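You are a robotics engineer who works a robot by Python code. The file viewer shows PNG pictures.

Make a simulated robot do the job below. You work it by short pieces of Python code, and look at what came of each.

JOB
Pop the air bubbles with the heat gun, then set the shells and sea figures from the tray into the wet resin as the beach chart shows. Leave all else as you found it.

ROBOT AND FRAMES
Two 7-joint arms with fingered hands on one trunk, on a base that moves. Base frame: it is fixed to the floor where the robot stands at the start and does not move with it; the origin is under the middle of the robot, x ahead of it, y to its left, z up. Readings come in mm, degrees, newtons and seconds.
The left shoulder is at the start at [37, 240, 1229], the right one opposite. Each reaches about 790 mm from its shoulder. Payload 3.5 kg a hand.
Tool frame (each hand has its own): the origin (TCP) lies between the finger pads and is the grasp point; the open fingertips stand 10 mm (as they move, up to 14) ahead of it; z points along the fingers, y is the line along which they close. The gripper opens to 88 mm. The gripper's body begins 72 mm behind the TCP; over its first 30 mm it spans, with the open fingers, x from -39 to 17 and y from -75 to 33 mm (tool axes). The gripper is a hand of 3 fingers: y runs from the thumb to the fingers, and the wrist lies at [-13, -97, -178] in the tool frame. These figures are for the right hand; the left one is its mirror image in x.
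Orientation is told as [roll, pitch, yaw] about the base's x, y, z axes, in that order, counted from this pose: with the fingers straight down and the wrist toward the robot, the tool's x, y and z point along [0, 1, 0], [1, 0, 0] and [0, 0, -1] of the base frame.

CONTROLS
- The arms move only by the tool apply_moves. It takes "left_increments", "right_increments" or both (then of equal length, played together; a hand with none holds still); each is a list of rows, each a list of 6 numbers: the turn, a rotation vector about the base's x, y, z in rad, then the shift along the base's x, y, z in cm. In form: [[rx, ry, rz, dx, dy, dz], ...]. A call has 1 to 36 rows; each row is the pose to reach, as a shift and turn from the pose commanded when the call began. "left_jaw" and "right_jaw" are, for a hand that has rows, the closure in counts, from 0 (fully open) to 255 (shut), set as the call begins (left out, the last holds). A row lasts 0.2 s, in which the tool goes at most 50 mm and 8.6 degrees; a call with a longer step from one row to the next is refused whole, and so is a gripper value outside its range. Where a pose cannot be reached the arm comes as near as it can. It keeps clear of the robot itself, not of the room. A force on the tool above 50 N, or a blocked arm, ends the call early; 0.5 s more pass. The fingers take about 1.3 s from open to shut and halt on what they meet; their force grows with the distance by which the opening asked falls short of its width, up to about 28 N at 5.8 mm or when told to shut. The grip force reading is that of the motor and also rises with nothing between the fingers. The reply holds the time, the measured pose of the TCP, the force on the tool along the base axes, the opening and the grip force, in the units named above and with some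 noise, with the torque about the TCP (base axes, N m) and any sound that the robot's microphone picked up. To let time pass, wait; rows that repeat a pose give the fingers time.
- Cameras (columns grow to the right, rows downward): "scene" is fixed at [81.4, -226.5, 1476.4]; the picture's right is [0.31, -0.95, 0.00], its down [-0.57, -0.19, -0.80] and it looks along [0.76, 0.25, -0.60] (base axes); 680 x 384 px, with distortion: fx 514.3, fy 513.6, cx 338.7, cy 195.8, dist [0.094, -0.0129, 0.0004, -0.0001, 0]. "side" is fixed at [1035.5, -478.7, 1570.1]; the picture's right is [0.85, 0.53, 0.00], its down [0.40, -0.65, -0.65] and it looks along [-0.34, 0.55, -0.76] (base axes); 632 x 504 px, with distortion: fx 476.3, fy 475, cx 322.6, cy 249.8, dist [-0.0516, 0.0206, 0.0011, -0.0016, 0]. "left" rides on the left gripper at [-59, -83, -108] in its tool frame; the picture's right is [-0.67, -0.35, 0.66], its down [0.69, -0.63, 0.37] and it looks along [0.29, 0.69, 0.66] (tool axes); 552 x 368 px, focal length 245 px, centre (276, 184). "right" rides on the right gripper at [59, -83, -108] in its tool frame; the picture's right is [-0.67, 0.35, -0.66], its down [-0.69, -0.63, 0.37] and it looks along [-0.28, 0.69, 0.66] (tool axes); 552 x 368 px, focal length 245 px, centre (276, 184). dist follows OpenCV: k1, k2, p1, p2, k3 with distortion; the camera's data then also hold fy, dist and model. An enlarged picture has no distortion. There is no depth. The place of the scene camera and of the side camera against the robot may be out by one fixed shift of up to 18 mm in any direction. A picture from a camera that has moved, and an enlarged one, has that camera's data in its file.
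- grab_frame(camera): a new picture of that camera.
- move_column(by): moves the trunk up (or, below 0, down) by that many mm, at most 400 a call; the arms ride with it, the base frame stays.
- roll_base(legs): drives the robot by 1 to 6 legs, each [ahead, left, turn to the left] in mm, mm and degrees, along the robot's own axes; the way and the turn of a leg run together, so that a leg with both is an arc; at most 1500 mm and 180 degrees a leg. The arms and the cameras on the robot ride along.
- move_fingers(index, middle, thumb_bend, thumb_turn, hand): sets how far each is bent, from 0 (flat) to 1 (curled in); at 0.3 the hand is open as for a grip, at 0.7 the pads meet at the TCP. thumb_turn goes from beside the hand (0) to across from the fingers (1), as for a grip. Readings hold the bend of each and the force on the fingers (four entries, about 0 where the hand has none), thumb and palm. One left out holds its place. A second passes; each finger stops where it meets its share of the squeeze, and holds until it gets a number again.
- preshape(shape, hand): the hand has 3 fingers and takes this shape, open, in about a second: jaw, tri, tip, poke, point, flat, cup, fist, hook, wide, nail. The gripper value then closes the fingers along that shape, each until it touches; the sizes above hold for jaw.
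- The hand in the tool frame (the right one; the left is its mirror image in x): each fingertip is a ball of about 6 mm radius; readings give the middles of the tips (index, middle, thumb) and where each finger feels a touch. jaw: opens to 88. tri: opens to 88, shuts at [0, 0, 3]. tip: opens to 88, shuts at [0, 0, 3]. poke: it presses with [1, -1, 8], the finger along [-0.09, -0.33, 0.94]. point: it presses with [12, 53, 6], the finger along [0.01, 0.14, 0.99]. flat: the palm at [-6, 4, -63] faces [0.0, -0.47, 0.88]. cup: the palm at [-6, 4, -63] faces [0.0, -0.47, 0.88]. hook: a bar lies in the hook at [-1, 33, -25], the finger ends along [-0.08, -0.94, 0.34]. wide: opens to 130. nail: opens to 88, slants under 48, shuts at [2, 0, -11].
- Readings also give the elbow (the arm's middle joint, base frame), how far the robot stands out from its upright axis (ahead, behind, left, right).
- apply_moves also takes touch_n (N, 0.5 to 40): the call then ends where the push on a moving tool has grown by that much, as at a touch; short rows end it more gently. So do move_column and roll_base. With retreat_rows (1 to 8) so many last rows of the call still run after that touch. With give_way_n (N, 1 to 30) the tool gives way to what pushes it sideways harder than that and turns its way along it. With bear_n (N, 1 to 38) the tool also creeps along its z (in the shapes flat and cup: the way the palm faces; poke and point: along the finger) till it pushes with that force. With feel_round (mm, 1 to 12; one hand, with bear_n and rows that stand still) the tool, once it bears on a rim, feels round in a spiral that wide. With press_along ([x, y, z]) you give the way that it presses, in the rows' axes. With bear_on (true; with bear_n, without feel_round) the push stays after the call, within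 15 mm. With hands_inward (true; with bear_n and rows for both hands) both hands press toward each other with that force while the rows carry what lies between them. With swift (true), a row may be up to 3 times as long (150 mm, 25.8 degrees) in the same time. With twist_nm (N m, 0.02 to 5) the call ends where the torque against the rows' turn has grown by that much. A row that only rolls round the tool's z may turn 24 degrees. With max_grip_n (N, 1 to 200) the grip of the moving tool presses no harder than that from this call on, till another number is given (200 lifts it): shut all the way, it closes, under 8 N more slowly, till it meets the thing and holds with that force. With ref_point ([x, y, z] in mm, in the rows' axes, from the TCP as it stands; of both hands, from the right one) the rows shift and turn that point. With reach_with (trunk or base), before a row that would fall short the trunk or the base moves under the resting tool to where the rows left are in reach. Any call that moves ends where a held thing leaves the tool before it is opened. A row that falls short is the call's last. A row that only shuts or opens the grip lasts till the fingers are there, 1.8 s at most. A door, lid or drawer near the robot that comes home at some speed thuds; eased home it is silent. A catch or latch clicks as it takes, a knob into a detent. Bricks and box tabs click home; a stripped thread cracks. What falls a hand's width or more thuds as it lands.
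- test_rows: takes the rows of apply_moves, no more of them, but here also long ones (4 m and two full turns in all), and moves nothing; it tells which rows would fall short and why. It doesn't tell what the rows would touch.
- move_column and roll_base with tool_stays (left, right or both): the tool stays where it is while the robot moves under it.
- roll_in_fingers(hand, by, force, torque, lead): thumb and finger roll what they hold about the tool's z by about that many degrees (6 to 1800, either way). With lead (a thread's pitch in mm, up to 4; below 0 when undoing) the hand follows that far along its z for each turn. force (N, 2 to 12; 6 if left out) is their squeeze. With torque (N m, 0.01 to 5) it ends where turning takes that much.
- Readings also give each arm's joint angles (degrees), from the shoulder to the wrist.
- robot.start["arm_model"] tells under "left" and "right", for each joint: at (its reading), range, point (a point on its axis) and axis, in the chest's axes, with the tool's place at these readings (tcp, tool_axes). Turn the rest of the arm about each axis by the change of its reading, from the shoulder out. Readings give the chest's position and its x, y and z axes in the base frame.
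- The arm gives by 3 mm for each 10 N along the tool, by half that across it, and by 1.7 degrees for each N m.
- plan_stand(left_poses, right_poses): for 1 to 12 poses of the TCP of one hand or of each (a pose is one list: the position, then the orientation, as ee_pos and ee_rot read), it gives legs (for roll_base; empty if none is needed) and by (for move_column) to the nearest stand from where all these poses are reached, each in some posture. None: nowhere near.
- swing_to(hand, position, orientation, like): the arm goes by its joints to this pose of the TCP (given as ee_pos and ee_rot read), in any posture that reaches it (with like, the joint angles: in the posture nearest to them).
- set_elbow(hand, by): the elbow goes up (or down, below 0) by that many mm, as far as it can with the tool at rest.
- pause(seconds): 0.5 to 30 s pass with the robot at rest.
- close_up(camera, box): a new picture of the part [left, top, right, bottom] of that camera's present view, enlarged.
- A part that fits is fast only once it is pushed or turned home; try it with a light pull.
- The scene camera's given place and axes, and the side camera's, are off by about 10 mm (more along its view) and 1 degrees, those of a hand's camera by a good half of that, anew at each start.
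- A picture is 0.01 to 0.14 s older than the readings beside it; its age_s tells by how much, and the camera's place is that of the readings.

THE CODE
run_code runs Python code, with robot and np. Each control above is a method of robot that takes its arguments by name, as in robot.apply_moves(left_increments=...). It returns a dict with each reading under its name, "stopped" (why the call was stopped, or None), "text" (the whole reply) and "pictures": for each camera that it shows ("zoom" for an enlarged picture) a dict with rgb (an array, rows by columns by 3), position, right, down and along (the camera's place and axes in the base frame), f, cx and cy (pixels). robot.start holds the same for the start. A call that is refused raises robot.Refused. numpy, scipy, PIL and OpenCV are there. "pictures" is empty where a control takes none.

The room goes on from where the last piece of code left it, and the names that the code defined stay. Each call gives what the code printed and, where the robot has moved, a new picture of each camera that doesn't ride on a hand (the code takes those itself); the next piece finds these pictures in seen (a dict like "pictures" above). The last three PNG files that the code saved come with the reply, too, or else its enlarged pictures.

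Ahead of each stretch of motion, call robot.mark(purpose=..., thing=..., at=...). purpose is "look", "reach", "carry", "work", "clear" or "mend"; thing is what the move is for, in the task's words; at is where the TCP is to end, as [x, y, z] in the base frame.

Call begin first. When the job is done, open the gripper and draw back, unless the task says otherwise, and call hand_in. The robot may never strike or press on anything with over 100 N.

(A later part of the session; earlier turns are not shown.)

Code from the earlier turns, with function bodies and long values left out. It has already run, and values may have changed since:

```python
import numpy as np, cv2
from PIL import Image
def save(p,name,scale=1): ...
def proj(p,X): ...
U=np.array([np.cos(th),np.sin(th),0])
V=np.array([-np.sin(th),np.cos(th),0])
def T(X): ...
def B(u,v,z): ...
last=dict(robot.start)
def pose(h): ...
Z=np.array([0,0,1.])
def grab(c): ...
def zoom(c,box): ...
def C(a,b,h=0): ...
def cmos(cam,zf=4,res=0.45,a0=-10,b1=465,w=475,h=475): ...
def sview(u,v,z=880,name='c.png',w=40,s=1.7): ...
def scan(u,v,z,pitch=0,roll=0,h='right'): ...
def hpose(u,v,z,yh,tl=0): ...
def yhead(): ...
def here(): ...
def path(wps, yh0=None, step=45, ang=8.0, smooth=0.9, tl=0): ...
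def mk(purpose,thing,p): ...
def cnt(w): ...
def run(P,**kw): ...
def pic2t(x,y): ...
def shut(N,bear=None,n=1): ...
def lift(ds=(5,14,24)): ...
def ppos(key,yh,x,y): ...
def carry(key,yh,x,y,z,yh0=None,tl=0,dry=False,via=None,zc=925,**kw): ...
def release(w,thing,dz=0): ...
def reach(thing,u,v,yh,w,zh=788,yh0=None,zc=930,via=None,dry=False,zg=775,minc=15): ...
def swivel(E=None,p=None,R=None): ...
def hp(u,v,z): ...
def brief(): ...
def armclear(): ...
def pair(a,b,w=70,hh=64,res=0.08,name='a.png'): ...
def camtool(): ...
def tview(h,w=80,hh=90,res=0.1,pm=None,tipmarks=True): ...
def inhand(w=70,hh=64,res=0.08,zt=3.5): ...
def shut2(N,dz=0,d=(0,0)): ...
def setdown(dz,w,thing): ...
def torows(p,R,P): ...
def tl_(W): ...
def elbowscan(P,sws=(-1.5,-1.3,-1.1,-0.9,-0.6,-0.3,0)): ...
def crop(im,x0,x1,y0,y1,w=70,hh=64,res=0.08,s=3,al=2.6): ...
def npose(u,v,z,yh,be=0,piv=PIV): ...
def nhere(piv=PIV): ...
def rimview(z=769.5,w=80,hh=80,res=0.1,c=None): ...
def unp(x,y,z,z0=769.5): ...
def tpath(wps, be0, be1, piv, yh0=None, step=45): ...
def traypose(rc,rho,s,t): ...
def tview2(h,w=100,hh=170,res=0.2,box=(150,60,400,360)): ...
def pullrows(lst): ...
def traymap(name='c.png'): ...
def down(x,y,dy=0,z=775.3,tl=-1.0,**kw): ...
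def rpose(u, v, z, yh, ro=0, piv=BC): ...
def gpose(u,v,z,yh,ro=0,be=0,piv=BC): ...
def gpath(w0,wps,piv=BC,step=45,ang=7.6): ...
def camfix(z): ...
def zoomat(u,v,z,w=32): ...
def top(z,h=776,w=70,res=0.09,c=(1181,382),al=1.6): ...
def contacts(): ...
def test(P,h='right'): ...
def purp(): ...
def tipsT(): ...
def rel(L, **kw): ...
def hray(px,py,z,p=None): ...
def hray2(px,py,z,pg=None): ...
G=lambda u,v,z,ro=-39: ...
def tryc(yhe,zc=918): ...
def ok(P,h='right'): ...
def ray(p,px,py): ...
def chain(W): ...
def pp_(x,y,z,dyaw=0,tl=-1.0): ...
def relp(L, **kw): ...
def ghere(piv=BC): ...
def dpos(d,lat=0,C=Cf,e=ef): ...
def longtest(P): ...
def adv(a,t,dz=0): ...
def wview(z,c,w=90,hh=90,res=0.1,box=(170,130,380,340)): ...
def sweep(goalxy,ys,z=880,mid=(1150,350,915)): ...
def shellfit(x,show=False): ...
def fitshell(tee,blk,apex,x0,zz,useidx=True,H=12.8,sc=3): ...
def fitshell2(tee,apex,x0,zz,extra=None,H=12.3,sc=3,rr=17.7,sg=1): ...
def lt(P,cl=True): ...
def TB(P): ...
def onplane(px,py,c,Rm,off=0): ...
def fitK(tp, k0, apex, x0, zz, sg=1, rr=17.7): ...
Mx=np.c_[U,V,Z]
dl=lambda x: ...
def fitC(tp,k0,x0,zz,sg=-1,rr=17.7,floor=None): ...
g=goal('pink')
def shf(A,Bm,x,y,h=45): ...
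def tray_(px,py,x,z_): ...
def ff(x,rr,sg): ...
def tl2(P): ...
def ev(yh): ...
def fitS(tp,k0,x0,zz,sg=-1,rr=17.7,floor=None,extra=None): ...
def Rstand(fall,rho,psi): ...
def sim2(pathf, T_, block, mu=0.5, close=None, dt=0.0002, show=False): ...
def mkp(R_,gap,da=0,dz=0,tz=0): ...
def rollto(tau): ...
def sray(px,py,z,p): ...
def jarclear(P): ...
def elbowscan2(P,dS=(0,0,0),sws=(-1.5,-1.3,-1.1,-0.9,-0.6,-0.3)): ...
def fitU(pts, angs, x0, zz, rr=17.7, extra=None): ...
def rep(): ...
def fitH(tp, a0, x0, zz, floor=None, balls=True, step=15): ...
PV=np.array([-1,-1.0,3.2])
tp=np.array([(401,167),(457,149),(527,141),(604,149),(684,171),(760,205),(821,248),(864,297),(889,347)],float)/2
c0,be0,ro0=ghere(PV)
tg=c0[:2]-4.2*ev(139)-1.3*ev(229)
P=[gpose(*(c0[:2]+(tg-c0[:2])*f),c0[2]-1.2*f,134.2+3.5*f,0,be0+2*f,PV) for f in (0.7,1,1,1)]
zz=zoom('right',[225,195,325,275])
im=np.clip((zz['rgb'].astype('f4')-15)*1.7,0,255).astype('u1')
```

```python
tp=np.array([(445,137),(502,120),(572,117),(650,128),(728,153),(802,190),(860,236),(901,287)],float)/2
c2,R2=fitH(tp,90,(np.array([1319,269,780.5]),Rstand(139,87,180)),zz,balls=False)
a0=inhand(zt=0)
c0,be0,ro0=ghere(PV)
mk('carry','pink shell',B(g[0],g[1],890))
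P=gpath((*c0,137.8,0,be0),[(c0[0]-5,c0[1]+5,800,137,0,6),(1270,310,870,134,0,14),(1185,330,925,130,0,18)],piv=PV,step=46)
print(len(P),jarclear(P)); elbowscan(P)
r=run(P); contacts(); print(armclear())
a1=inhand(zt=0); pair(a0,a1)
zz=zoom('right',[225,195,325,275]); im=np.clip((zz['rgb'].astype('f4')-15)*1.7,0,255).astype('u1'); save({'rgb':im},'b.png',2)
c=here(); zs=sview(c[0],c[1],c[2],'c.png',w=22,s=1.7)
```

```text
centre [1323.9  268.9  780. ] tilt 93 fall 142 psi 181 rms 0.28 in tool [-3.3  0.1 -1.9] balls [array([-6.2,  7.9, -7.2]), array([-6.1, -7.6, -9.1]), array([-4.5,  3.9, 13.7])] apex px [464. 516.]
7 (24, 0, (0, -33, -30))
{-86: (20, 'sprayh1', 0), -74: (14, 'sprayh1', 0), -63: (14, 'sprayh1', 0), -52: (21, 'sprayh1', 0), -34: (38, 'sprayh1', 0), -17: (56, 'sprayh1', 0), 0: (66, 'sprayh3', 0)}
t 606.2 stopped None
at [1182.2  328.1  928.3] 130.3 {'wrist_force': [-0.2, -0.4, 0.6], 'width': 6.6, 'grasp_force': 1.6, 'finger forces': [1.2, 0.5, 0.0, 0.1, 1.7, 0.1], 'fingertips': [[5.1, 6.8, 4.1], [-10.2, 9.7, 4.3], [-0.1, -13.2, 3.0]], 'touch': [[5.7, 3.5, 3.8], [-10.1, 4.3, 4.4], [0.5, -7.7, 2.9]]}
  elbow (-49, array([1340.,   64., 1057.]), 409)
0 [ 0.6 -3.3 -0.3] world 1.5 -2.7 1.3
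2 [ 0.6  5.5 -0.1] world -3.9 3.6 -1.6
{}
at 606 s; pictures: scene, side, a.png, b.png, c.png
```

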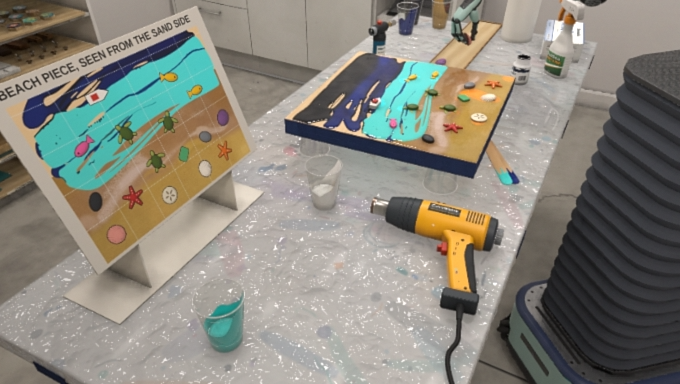

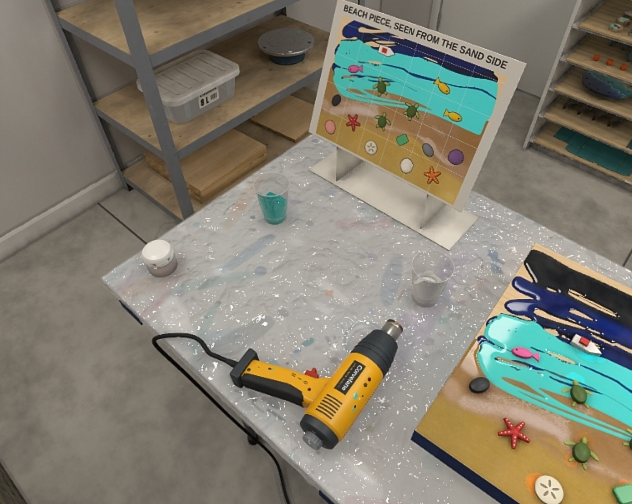

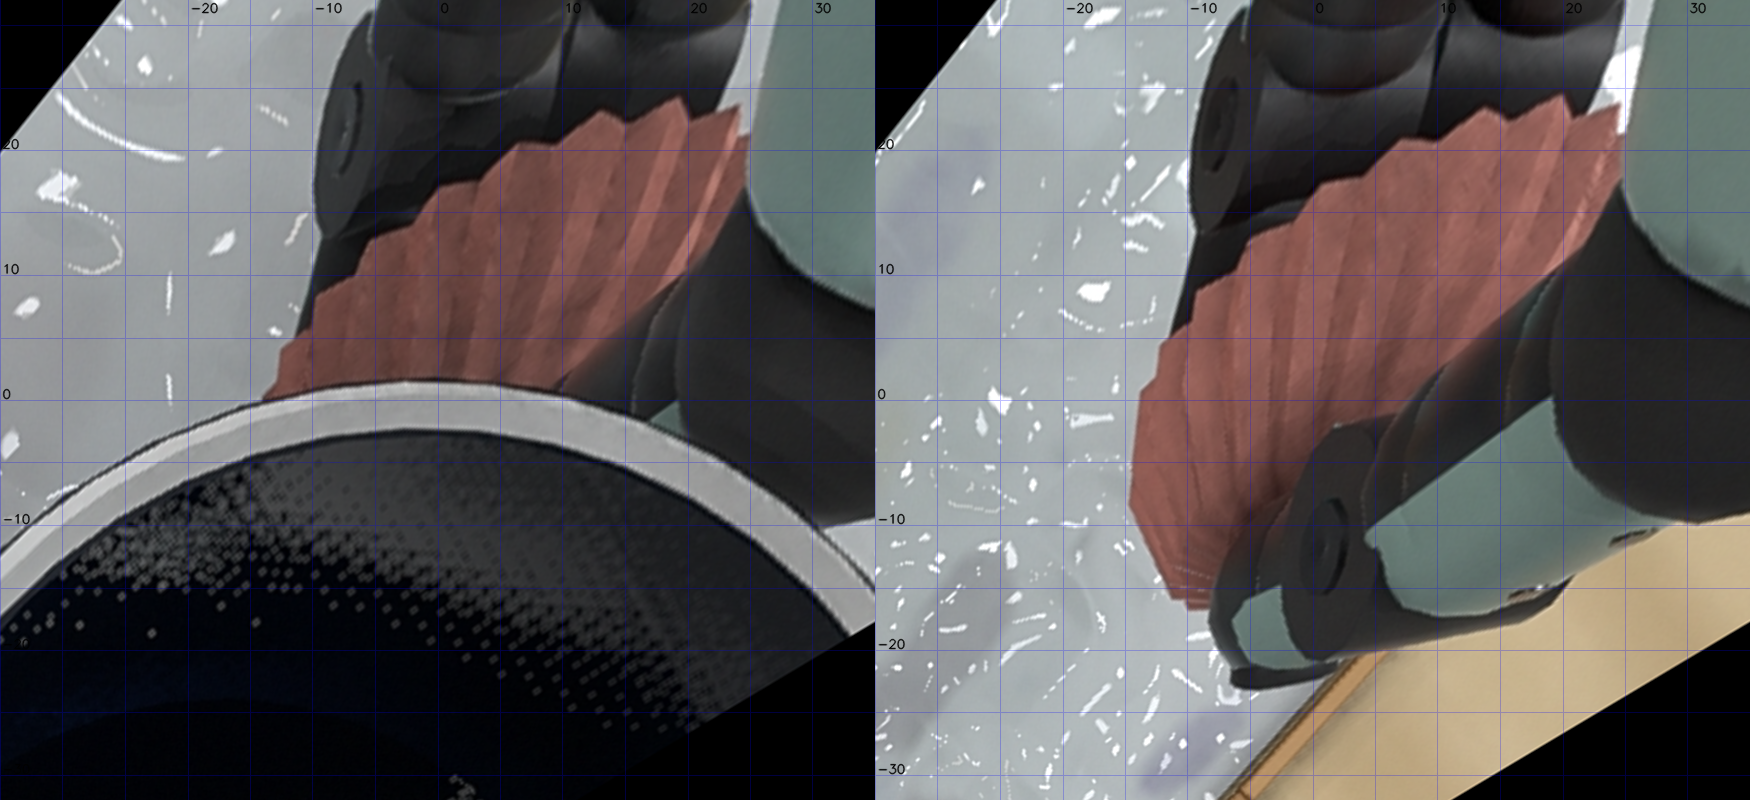

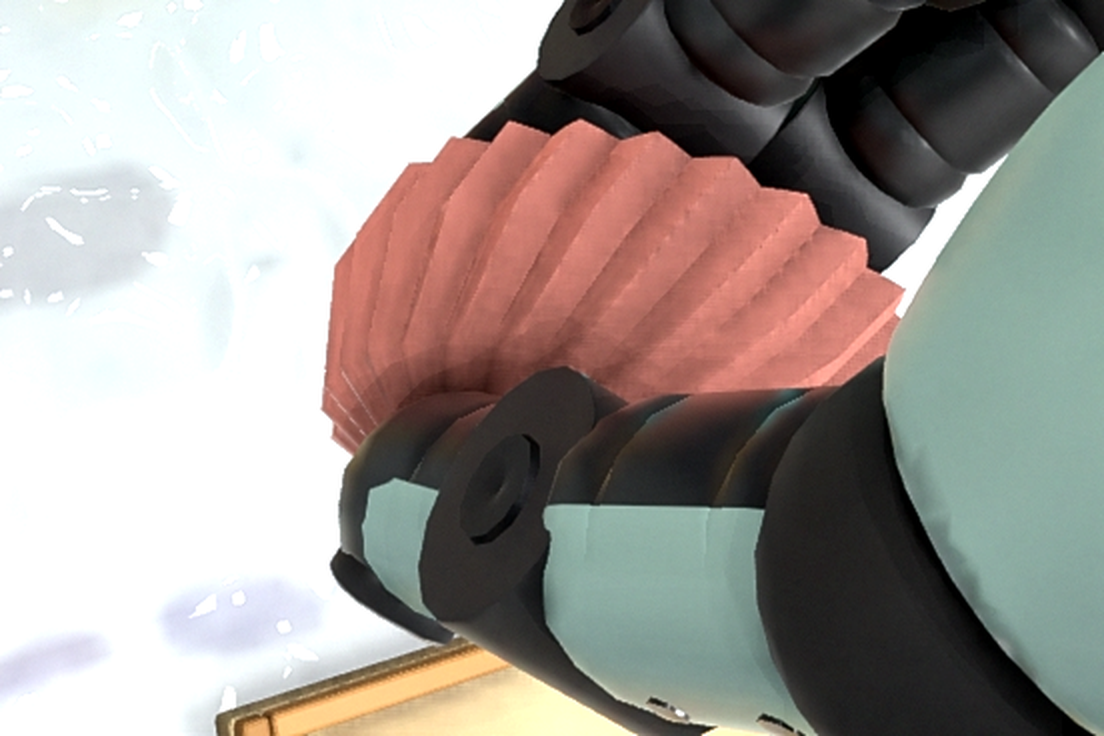

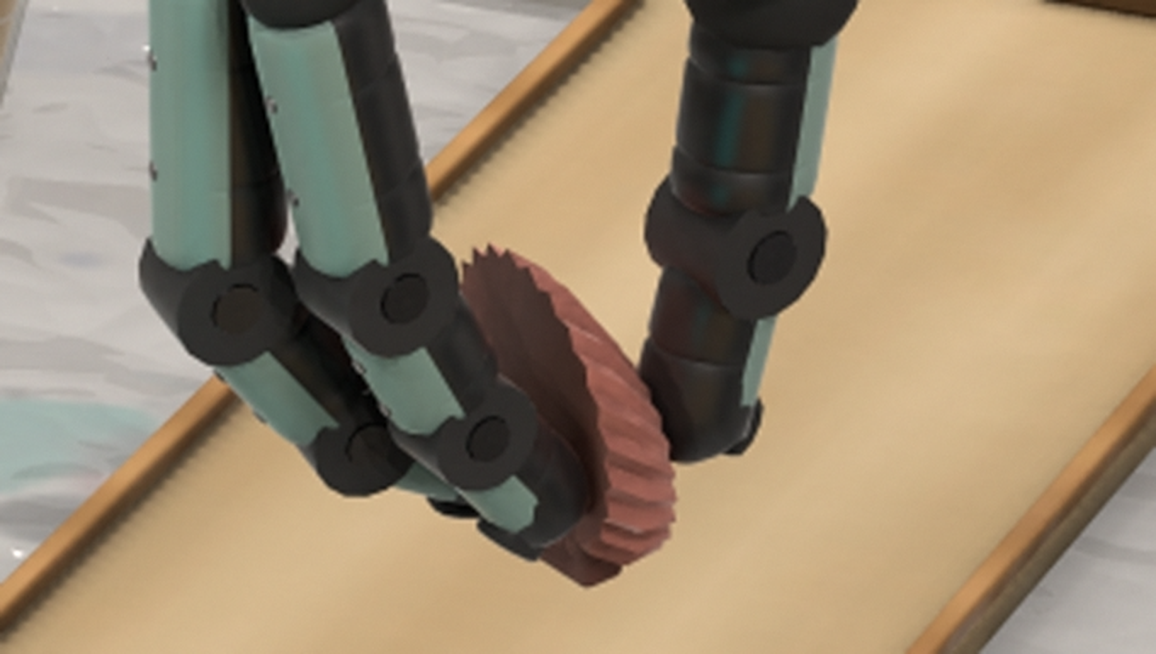

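```python
LT=np.array([-3.6,1.0,18.6]); yg=113; BEg=22
Lg=np.array(g[:2])-20.3*ev(g[2]); print(Lg)
c0,be0,ro0=ghere(LT); print(c0)
P=gpath((*c0,yhead(),0,be0),[(1010,335,912,124,0,20),(860,265,910,118,0,22),(*(Lg+[14,8]),903,yg,0,BEg),(*Lg,892,yg,0,BEg)],piv=LT,step=46)+[gpose(*Lg,885,yg,0,BEg,LT)]
print(len(P)); lt(P); elbowscan(P); print([swivel(last['right_elbow'],*x)[2] for x in P])
```

```text
[718.64 161.76]
[1187.97  329.85  909.56]
14
every row is in reach
right {'wrist': (181, 'canvas', 13), 'flange': (122, 'canvas', 13), 'cam': (151, 'canvas', 13), 'knuckles': (64, 'canvas', 13), 'forearm(low elbow)': (81, 'sprayh1', 0), 'elbow(low)': (69, 'sprayh1', 0)}
{-86: (139, 'sprayh1', 0), -74: (103, 'sprayh1', 0), -63: (76, 'sprayh1', 0), -52: (67, 'sprayh1', 0), -34: (92, 'sprayh1', 0), -17: (100, 'canvas', 5), 0: (102, 'canvas', 3)}
[406, 406, 411, 419, 425, 427, 432, 441, 449, 458, 470, 488, 496, 498]
at 606 s; pictures: scene, side
```

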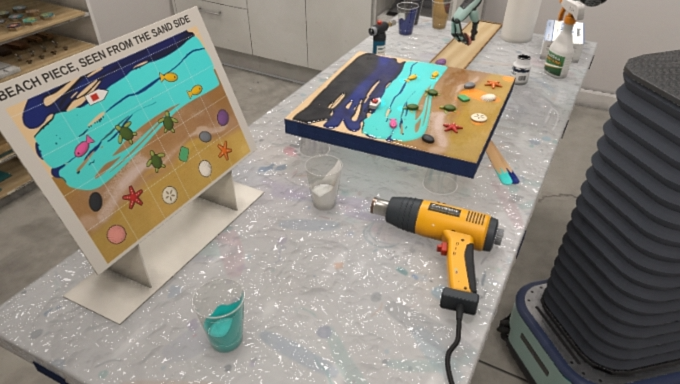

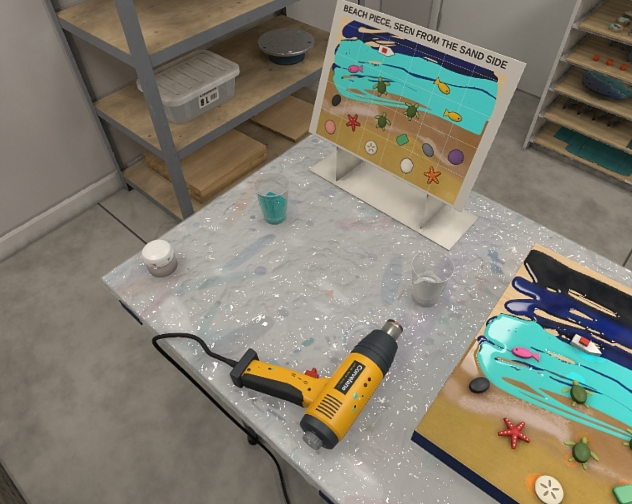

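```python
r=run(P); contacts(); print(ghere(LT),armclear())
a2=inhand(zt=0); pair(a1,a2)
save(wview(873,(718,190),w=130,hh=130,res=0.14,box=(120,70,420,368)),'b.png')
pS=grab('side'); uv=proj(pS,np.array([B(*Lg,885)]))[0]; zS=zoom('side',[uv[0]-45,uv[1]-35,uv[0]+45,uv[1]+35]); save(zS,'c.png',1.7)
print([T(C(a_,b_)).round(1) for a_,b_ in ((0,0),(100,0),(0,100))])
```

```text
t 610.0 stopped None
at [712.3 162.9 903.6] 113.2 {'wrist_force': [-0.1, 0.3, -0.4], 'width': 6.6, 'grasp_force': 1.5, 'finger forces': [1.2, 0.5, 0.0, 0.0, 1.6, 0.1], 'fingertips': [[5.1, 6.8, 4.1], [-10.2, 9.7, 4.3], [-0.1, -13.2, 3.0]], 'touch': [[5.3, 3.3, 4.6], [-9.9, 3.6, 4.0], [-0.4, -8.7, 3.1]]}
  elbow (-34, array([1015.,  105., 1053.]), 496)
0 [ 0.2 -3.5  0.5] world 1.2 -3.2 0.8
2 [-0.3  4.5  0.1] world -1.3 3.9 -1.8
(array([718.99, 161.6 , 885.09]), np.float64(21.999999999999996), np.float64(-0.18543671806737752)) {}
camera [ 674.7   107.48 1024.66]
[array([666., 139., 871.]), array([765.7, 146. , 871. ]), array([659. , 238.8, 871. ])]
at 610 s; pictures: scene, side, a.png, b.png, c.png
```

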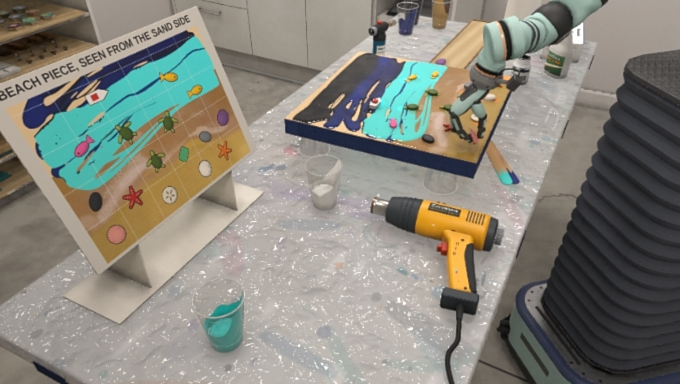

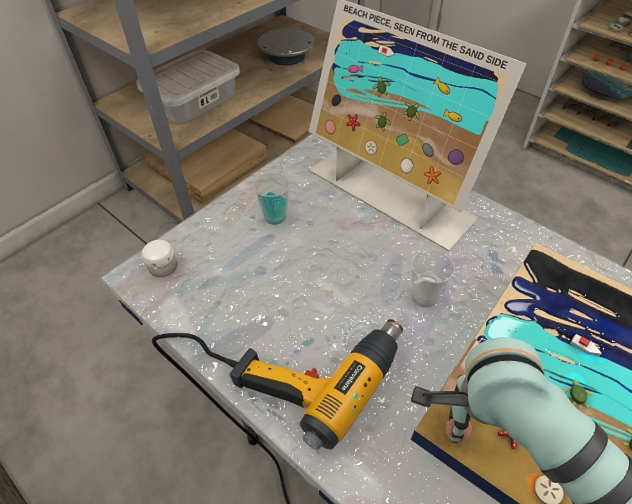

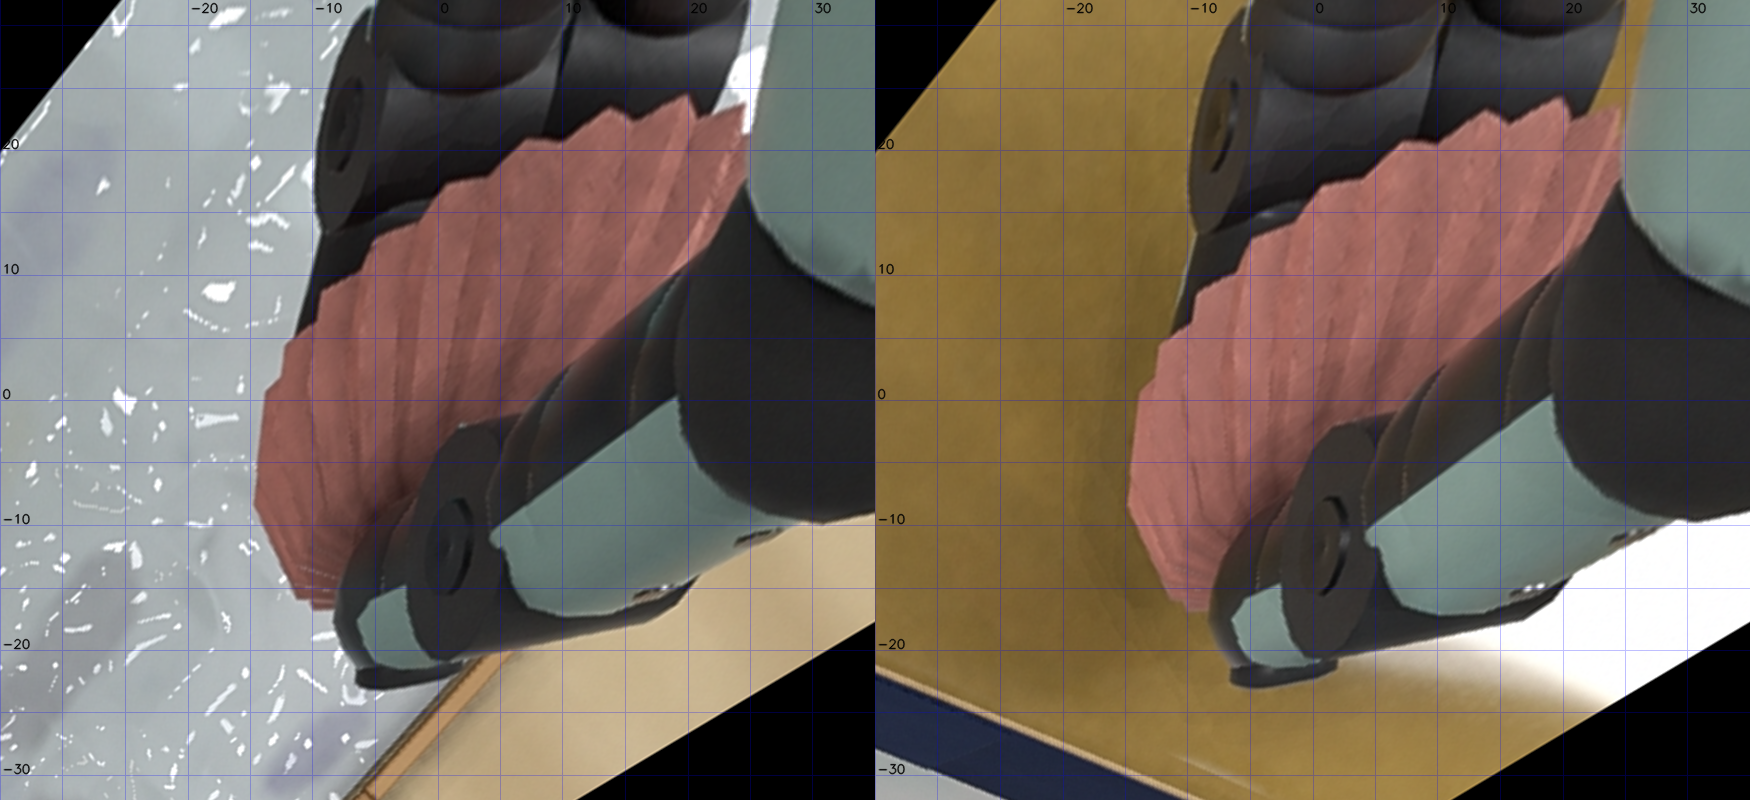

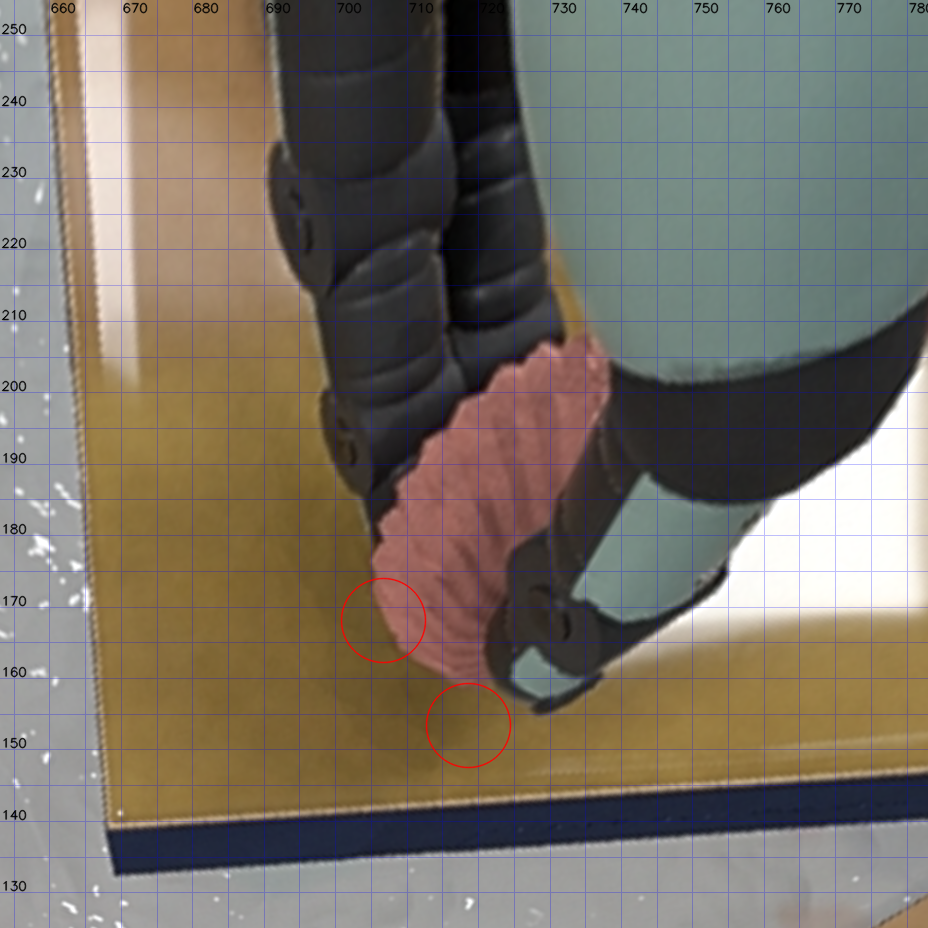

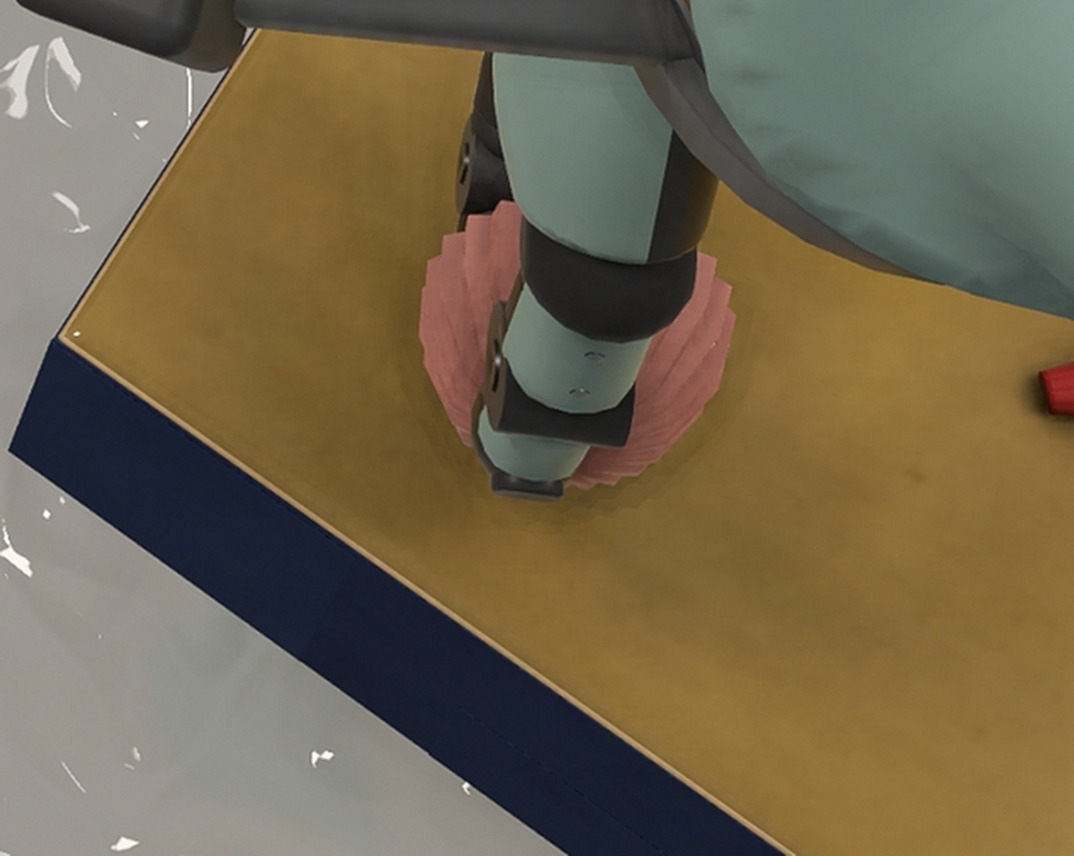

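```python
Lg=Lg+[-0.6,-0.8]
r=run([gpose(*Lg,z,yg,0,BEg,LT) for z in (879.5,875.5,873.8,873.2)]); contacts(); print(ghere(LT),tipsT())
a3=inhand(zt=0); pair(a2,a3)
zs=sview(*Lg,885,'c.png',w=30,s=1.7)
```

```text
t 611.1 stopped None
at [711.7 162.7 891.8] 113.2 {'wrist_force': [-0.2, -1.2, 0.5], 'width': 6.6, 'grasp_force': 1.9, 'finger forces': [1.1, 0.6, 0.1, 0.0, 1.5, 0.0], 'fingertips': [[5.1, 6.8, 4.1], [-10.2, 9.7, 4.3], [-0.1, -13.2, 3.0]], 'touch': [[5.0, 2.8, 4.3], [-10.2, 4.1, 3.9], [0.4, -8.0, 4.0]]}
  elbow (-35, array([1017.,  105., 1052.]), 500)
0 [-0.1 -4.   0.2] world 1.6 -3.4 1.3
2 [0.5 5.2 1. ] world -2.2 3.9 -2.9
(array([718.42, 161.4 , 873.29]), np.float64(21.999999999999996), np.float64(-0.18543671806737752)) [array([706.1, 167.9, 884.5]), array([719.2, 176.3, 883.3]), array([718. , 153.3, 893.1])]
at 611 s; pictures: scene, side, a.png, c.png
```

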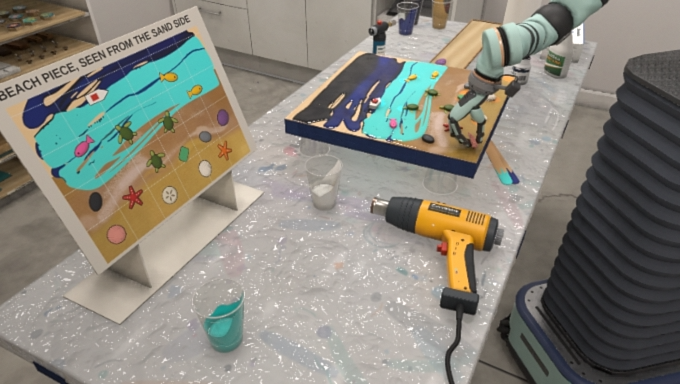

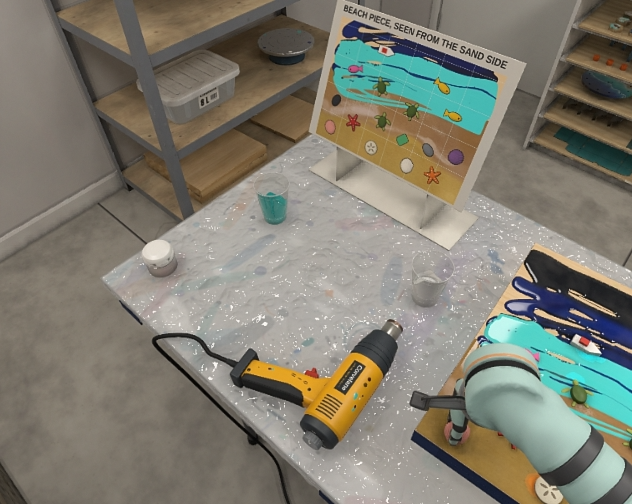

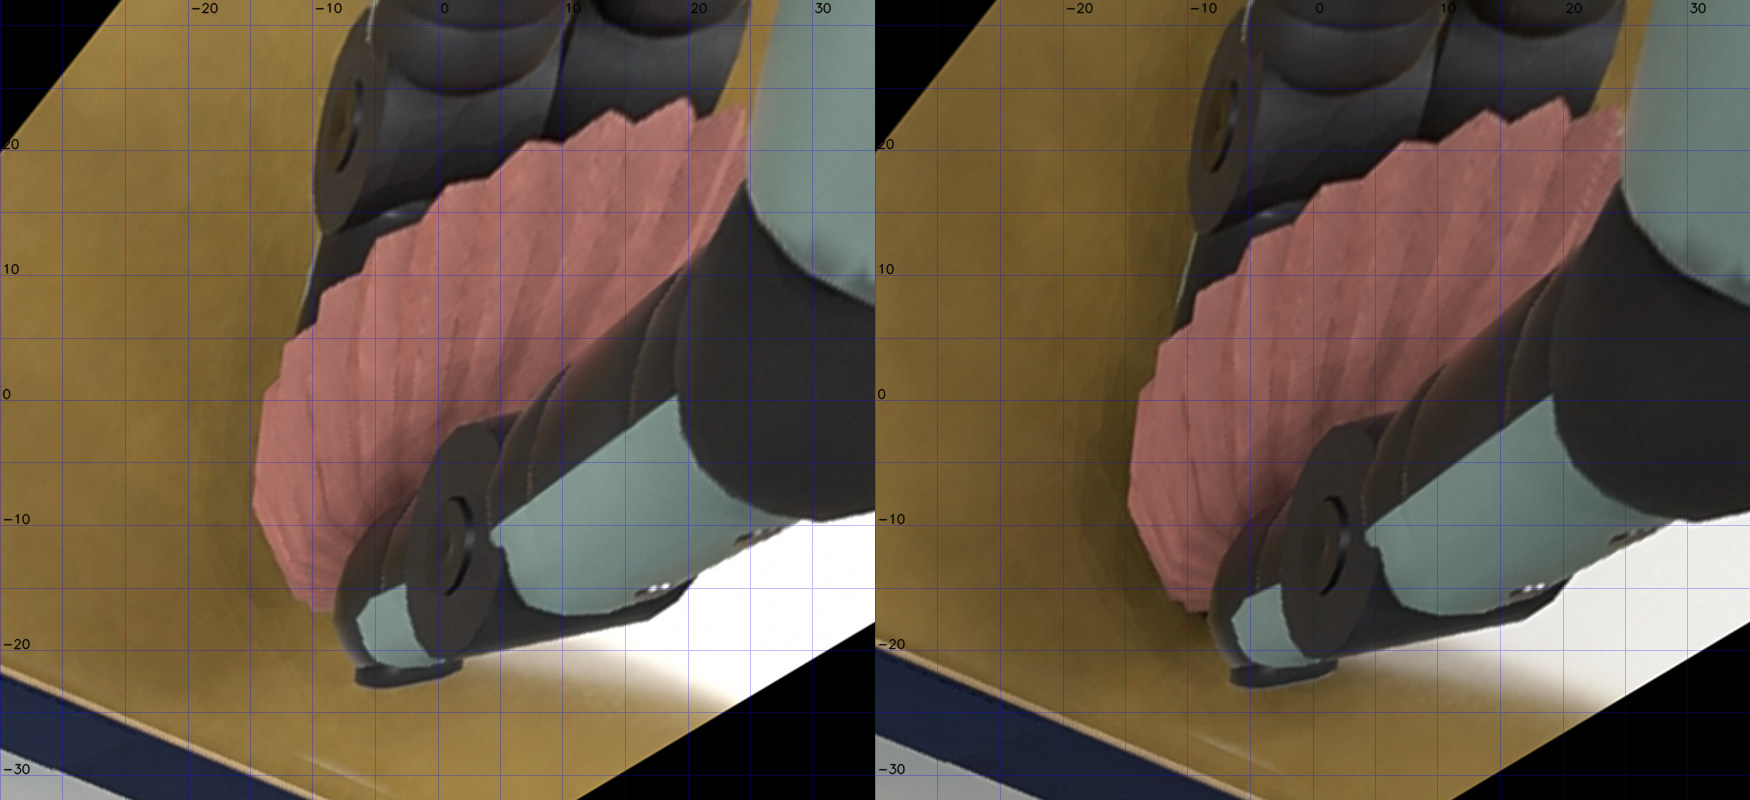

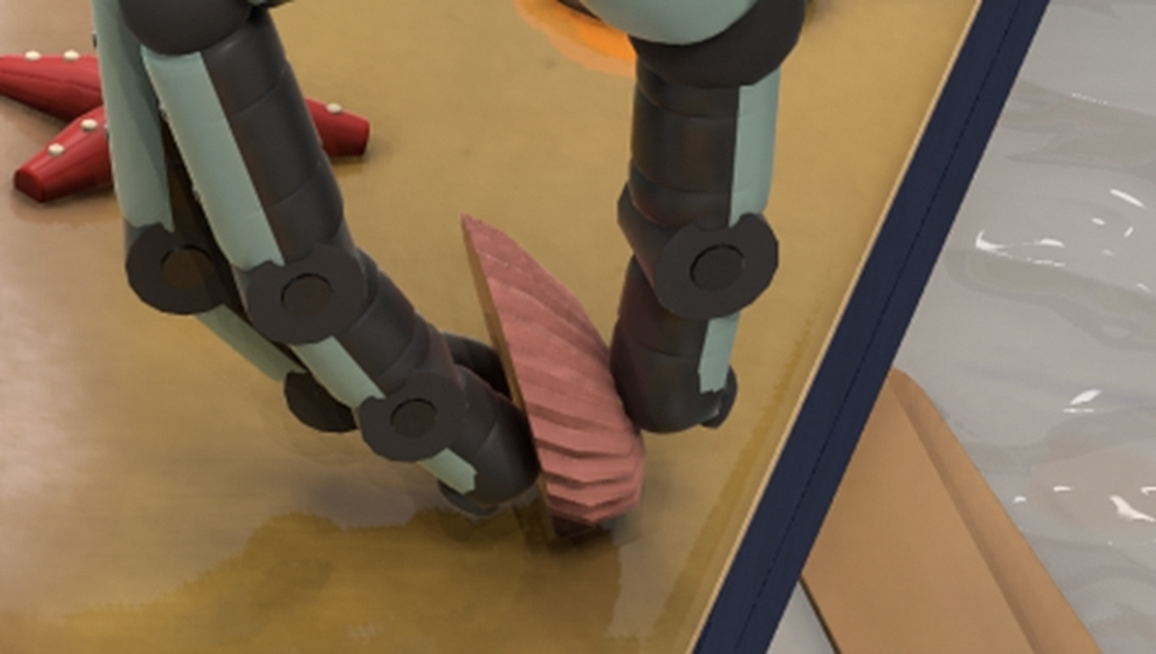

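```python
mk('clear','pink shell',pose('right')[0]+25*(ev(116)[0]*U+ev(116)[1]*V)+7*Z)
r=rel([(0,0,2.0),(0,0,5.0),(0,0,7.0),(0,0,7.2)],right_jaw=cnt(40),max_grip_n=15); print(tipsT())
zs=sview(Lg[0]-8,Lg[1]+16,885,'c.png',w=34,s=1.7)
save(wview(873,(712,180),w=100,hh=100,res=0.12,box=(150,110,400,368)),'b.png')
```

```text
at [712.  162.6 898.6] 112.9 {'wrist_force': [0.3, -0.2, -0.5], 'width': 34.0, 'grasp_force': 0.1, 'finger forces': [0.0, 0.0, 0.0, 0.0, 0.0, 0.0], 'fingertips': [[4.8, 24.8, 5.0], [-10.0, 26.1, 3.9], [-1.3, -26.7, 3.2]], 'touch': [[5.0, 2.8, 4.3], [-10.2, 4.1, 3.9], [0.4, -8.0, 4.0]]}
  elbow (-36, array([1016.,  107., 1055.]), 498)
[array([700.4, 183. , 883.7]), array([713.4, 190.3, 884.3]), array([724.3, 142.1, 904.8])]
camera [ 674.19  107.68 1020.57]
at 612 s; pictures: scene, side, c.png, b.png
```

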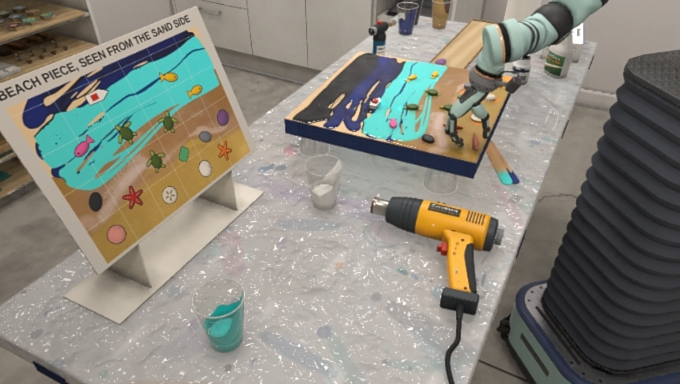

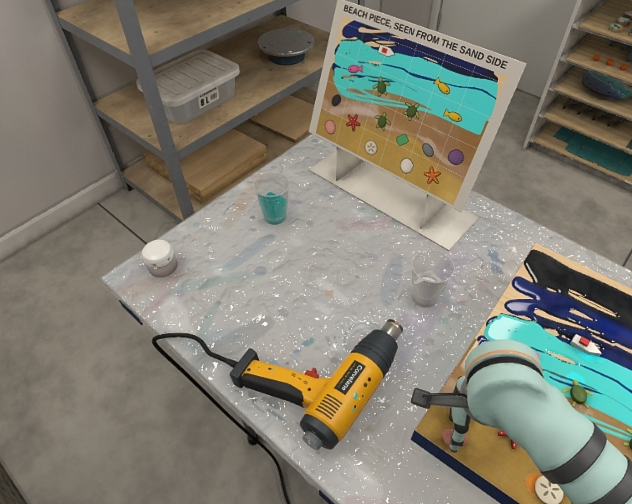

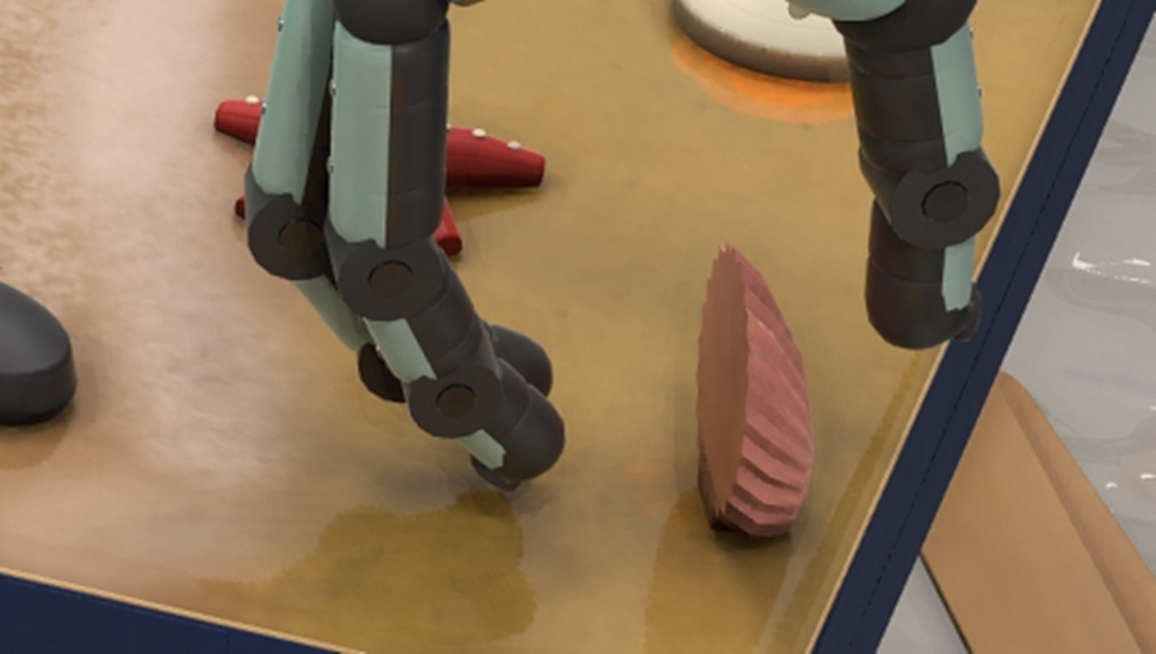

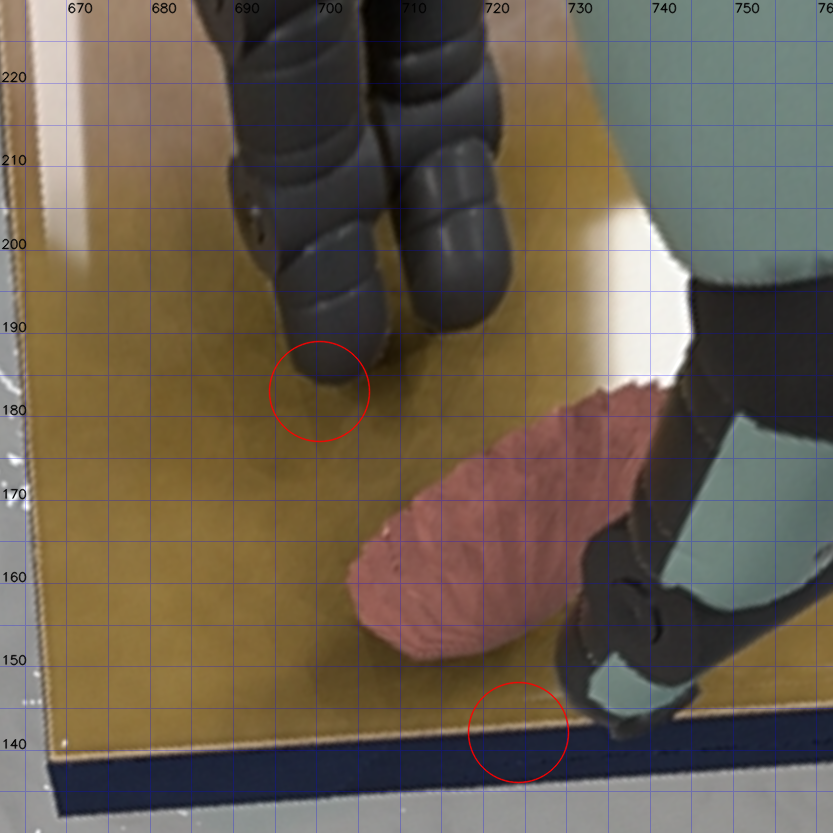

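```python
def toplane(px,py,p,pt,nrm):
    d=np.array(p['along'])+np.array(p['right'])*(px-p['cx'])/p['f']+np.array(p['down'])*(py-p['cy'])/p['f']; o=T(p['position']); d=Mx.T@d
    return o+d*((pt-o)@nrm)/(d@nrm)
e=ev(116); xs=ev(206); p,R=pose('right')
ib=T(p+R@np.array([5.3,25.5,3.5])); tb=T(p+R@np.array([0,-26.7,2.8]))
print(proj(zs,TB(np.array([ib,tb])))*1.7)
off=np.array([522,437])-proj(zs,TB(ib[None]))[0]*1.7; print(off)
for nm,px,lat in (('top',(727,245),0),('corner',(714,528),6),('dome',(812,455),2),('thumb',(908,303),2.8)):
    x=toplane(*((np.array(px)-off)/1.7),zs,np.r_[Lg+lat*xs,0],np.r_[xs,0]); print(nm,((x[:2]-Lg)@e).round(1),(x[2]-872.7).round(1))
print('fingers',((ib[:2]-Lg)@e).round(1),ib[2]-872.7,'thumb',((tb[:2]-Lg)@e).round(1),tb[2]-872.7)
```

```text
[[512.8  437.68]
 [916.14 299.35]]
[ 9.2  -0.68]
top 5.6 37.3
corner 2.2 -1.2
dome -9.6 7.7
thumb -17.8 31.1
fingers 28.8 12.154865408519981 thumb -19.5 32.45091161069354
at 612 s; pictures: none, as the robot has not moved
```

```python
mk('work','pink shell',pose('right')[0]+13*(e[0]*U+e[1]*V))
r=rel([(*(a*e),0) for a in (3,7,10.5,13)],right_jaw=cnt(21)); print(tipsT())
zs=sview(Lg[0]-8,Lg[1]+16,885,'c.png',w=34,s=1.7)
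```

```text
at [706.1 174.  898.1] 112.9 {'wrist_force': [0.4, 0.0, 0.6], 'width': 20.1, 'grasp_force': 0.1, 'finger forces': [0.0, 0.0, 0.0, 0.0, 0.1, 0.1], 'fingertips': [[5.1, 16.1, 4.2], [-8.8, 16.9, 2.6], [0.1, -16.9, 3.4]], 'touch': [[5.0, 2.8, 4.3], [-10.2, 4.1, 3.9], [0.4, -8.0, 4.0]]}
  elbow (-37, array([1008.,  116., 1060.]), 508)
[array([697.2, 187.1, 887.2]), array([709.5, 193.8, 888.4]), array([713.5, 161.2, 900.4])]
at 613 s; pictures: scene, side, c.png
```

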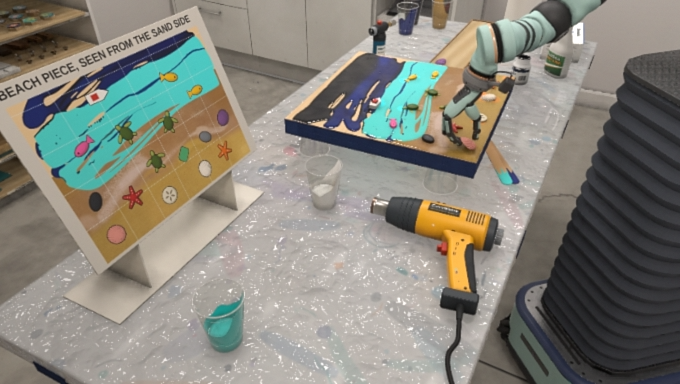

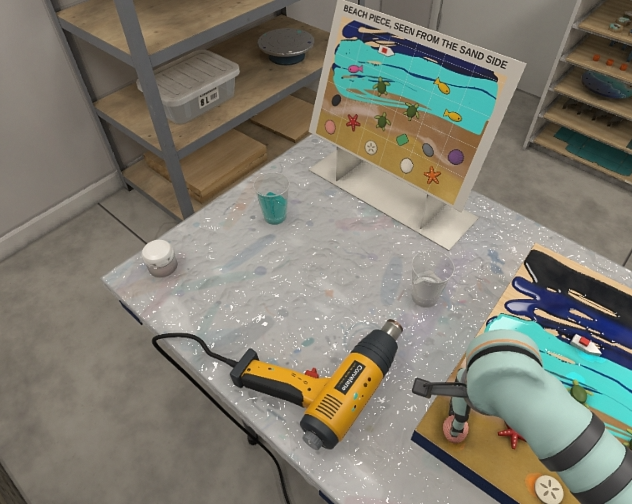

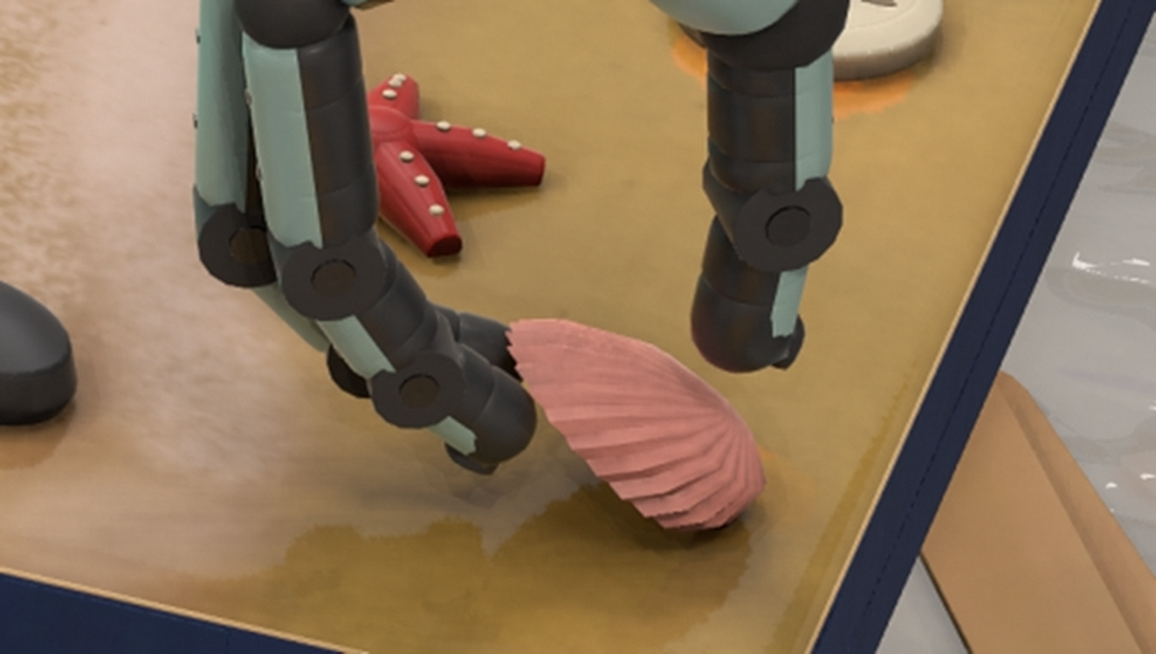

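```python
mk('clear','pink shell',pose('right')[0]+8*(e[0]*U+e[1]*V)+45*Z)
r=rel([(*(a*e),z) for a,z in ((0.5,0),(2,0),(5,0),(9,0),(11,6),(10,22),(6,45))],right_jaw=cnt(41)); print(tipsT())
zs=sview(Lg[0]-8,Lg[1]+16,885,'c.png',w=34,s=1.7)
save(wview(873,(712,180),w=100,hh=100,res=0.12,box=(150,110,400,368)),'b.png')
m2=cmos('side'); Image.fromarray(m2).save('a.png')
```

```text
at [704.3 178.8 943.6] 113.0 {'wrist_force': [-0.2, 1.2, -0.4], 'width': 40.5, 'grasp_force': 0.1, 'finger forces': [0.0, 0.0, 0.0, 0.1, 0.1, 0.0], 'fingertips': [[4.9, 26.4, 3.5], [-8.9, 27.3, 3.4], [0.3, -27.7, 2.5]], 'touch': [[5.0, 2.8, 4.3], [-10.2, 4.1, 3.9], [0.4, -8.0, 4.0]]}
  elbow (-36, array([1001.,  123., 1074.]), 499)
[array([691.7, 201.1, 929.5]), array([704.1, 207.3, 929.3]), array([715.5, 157.1, 950.8])]
camera [ 666.22  123.56 1066.26]
at 616 s; pictures: scene, side, c.png, b.png, a.png
```

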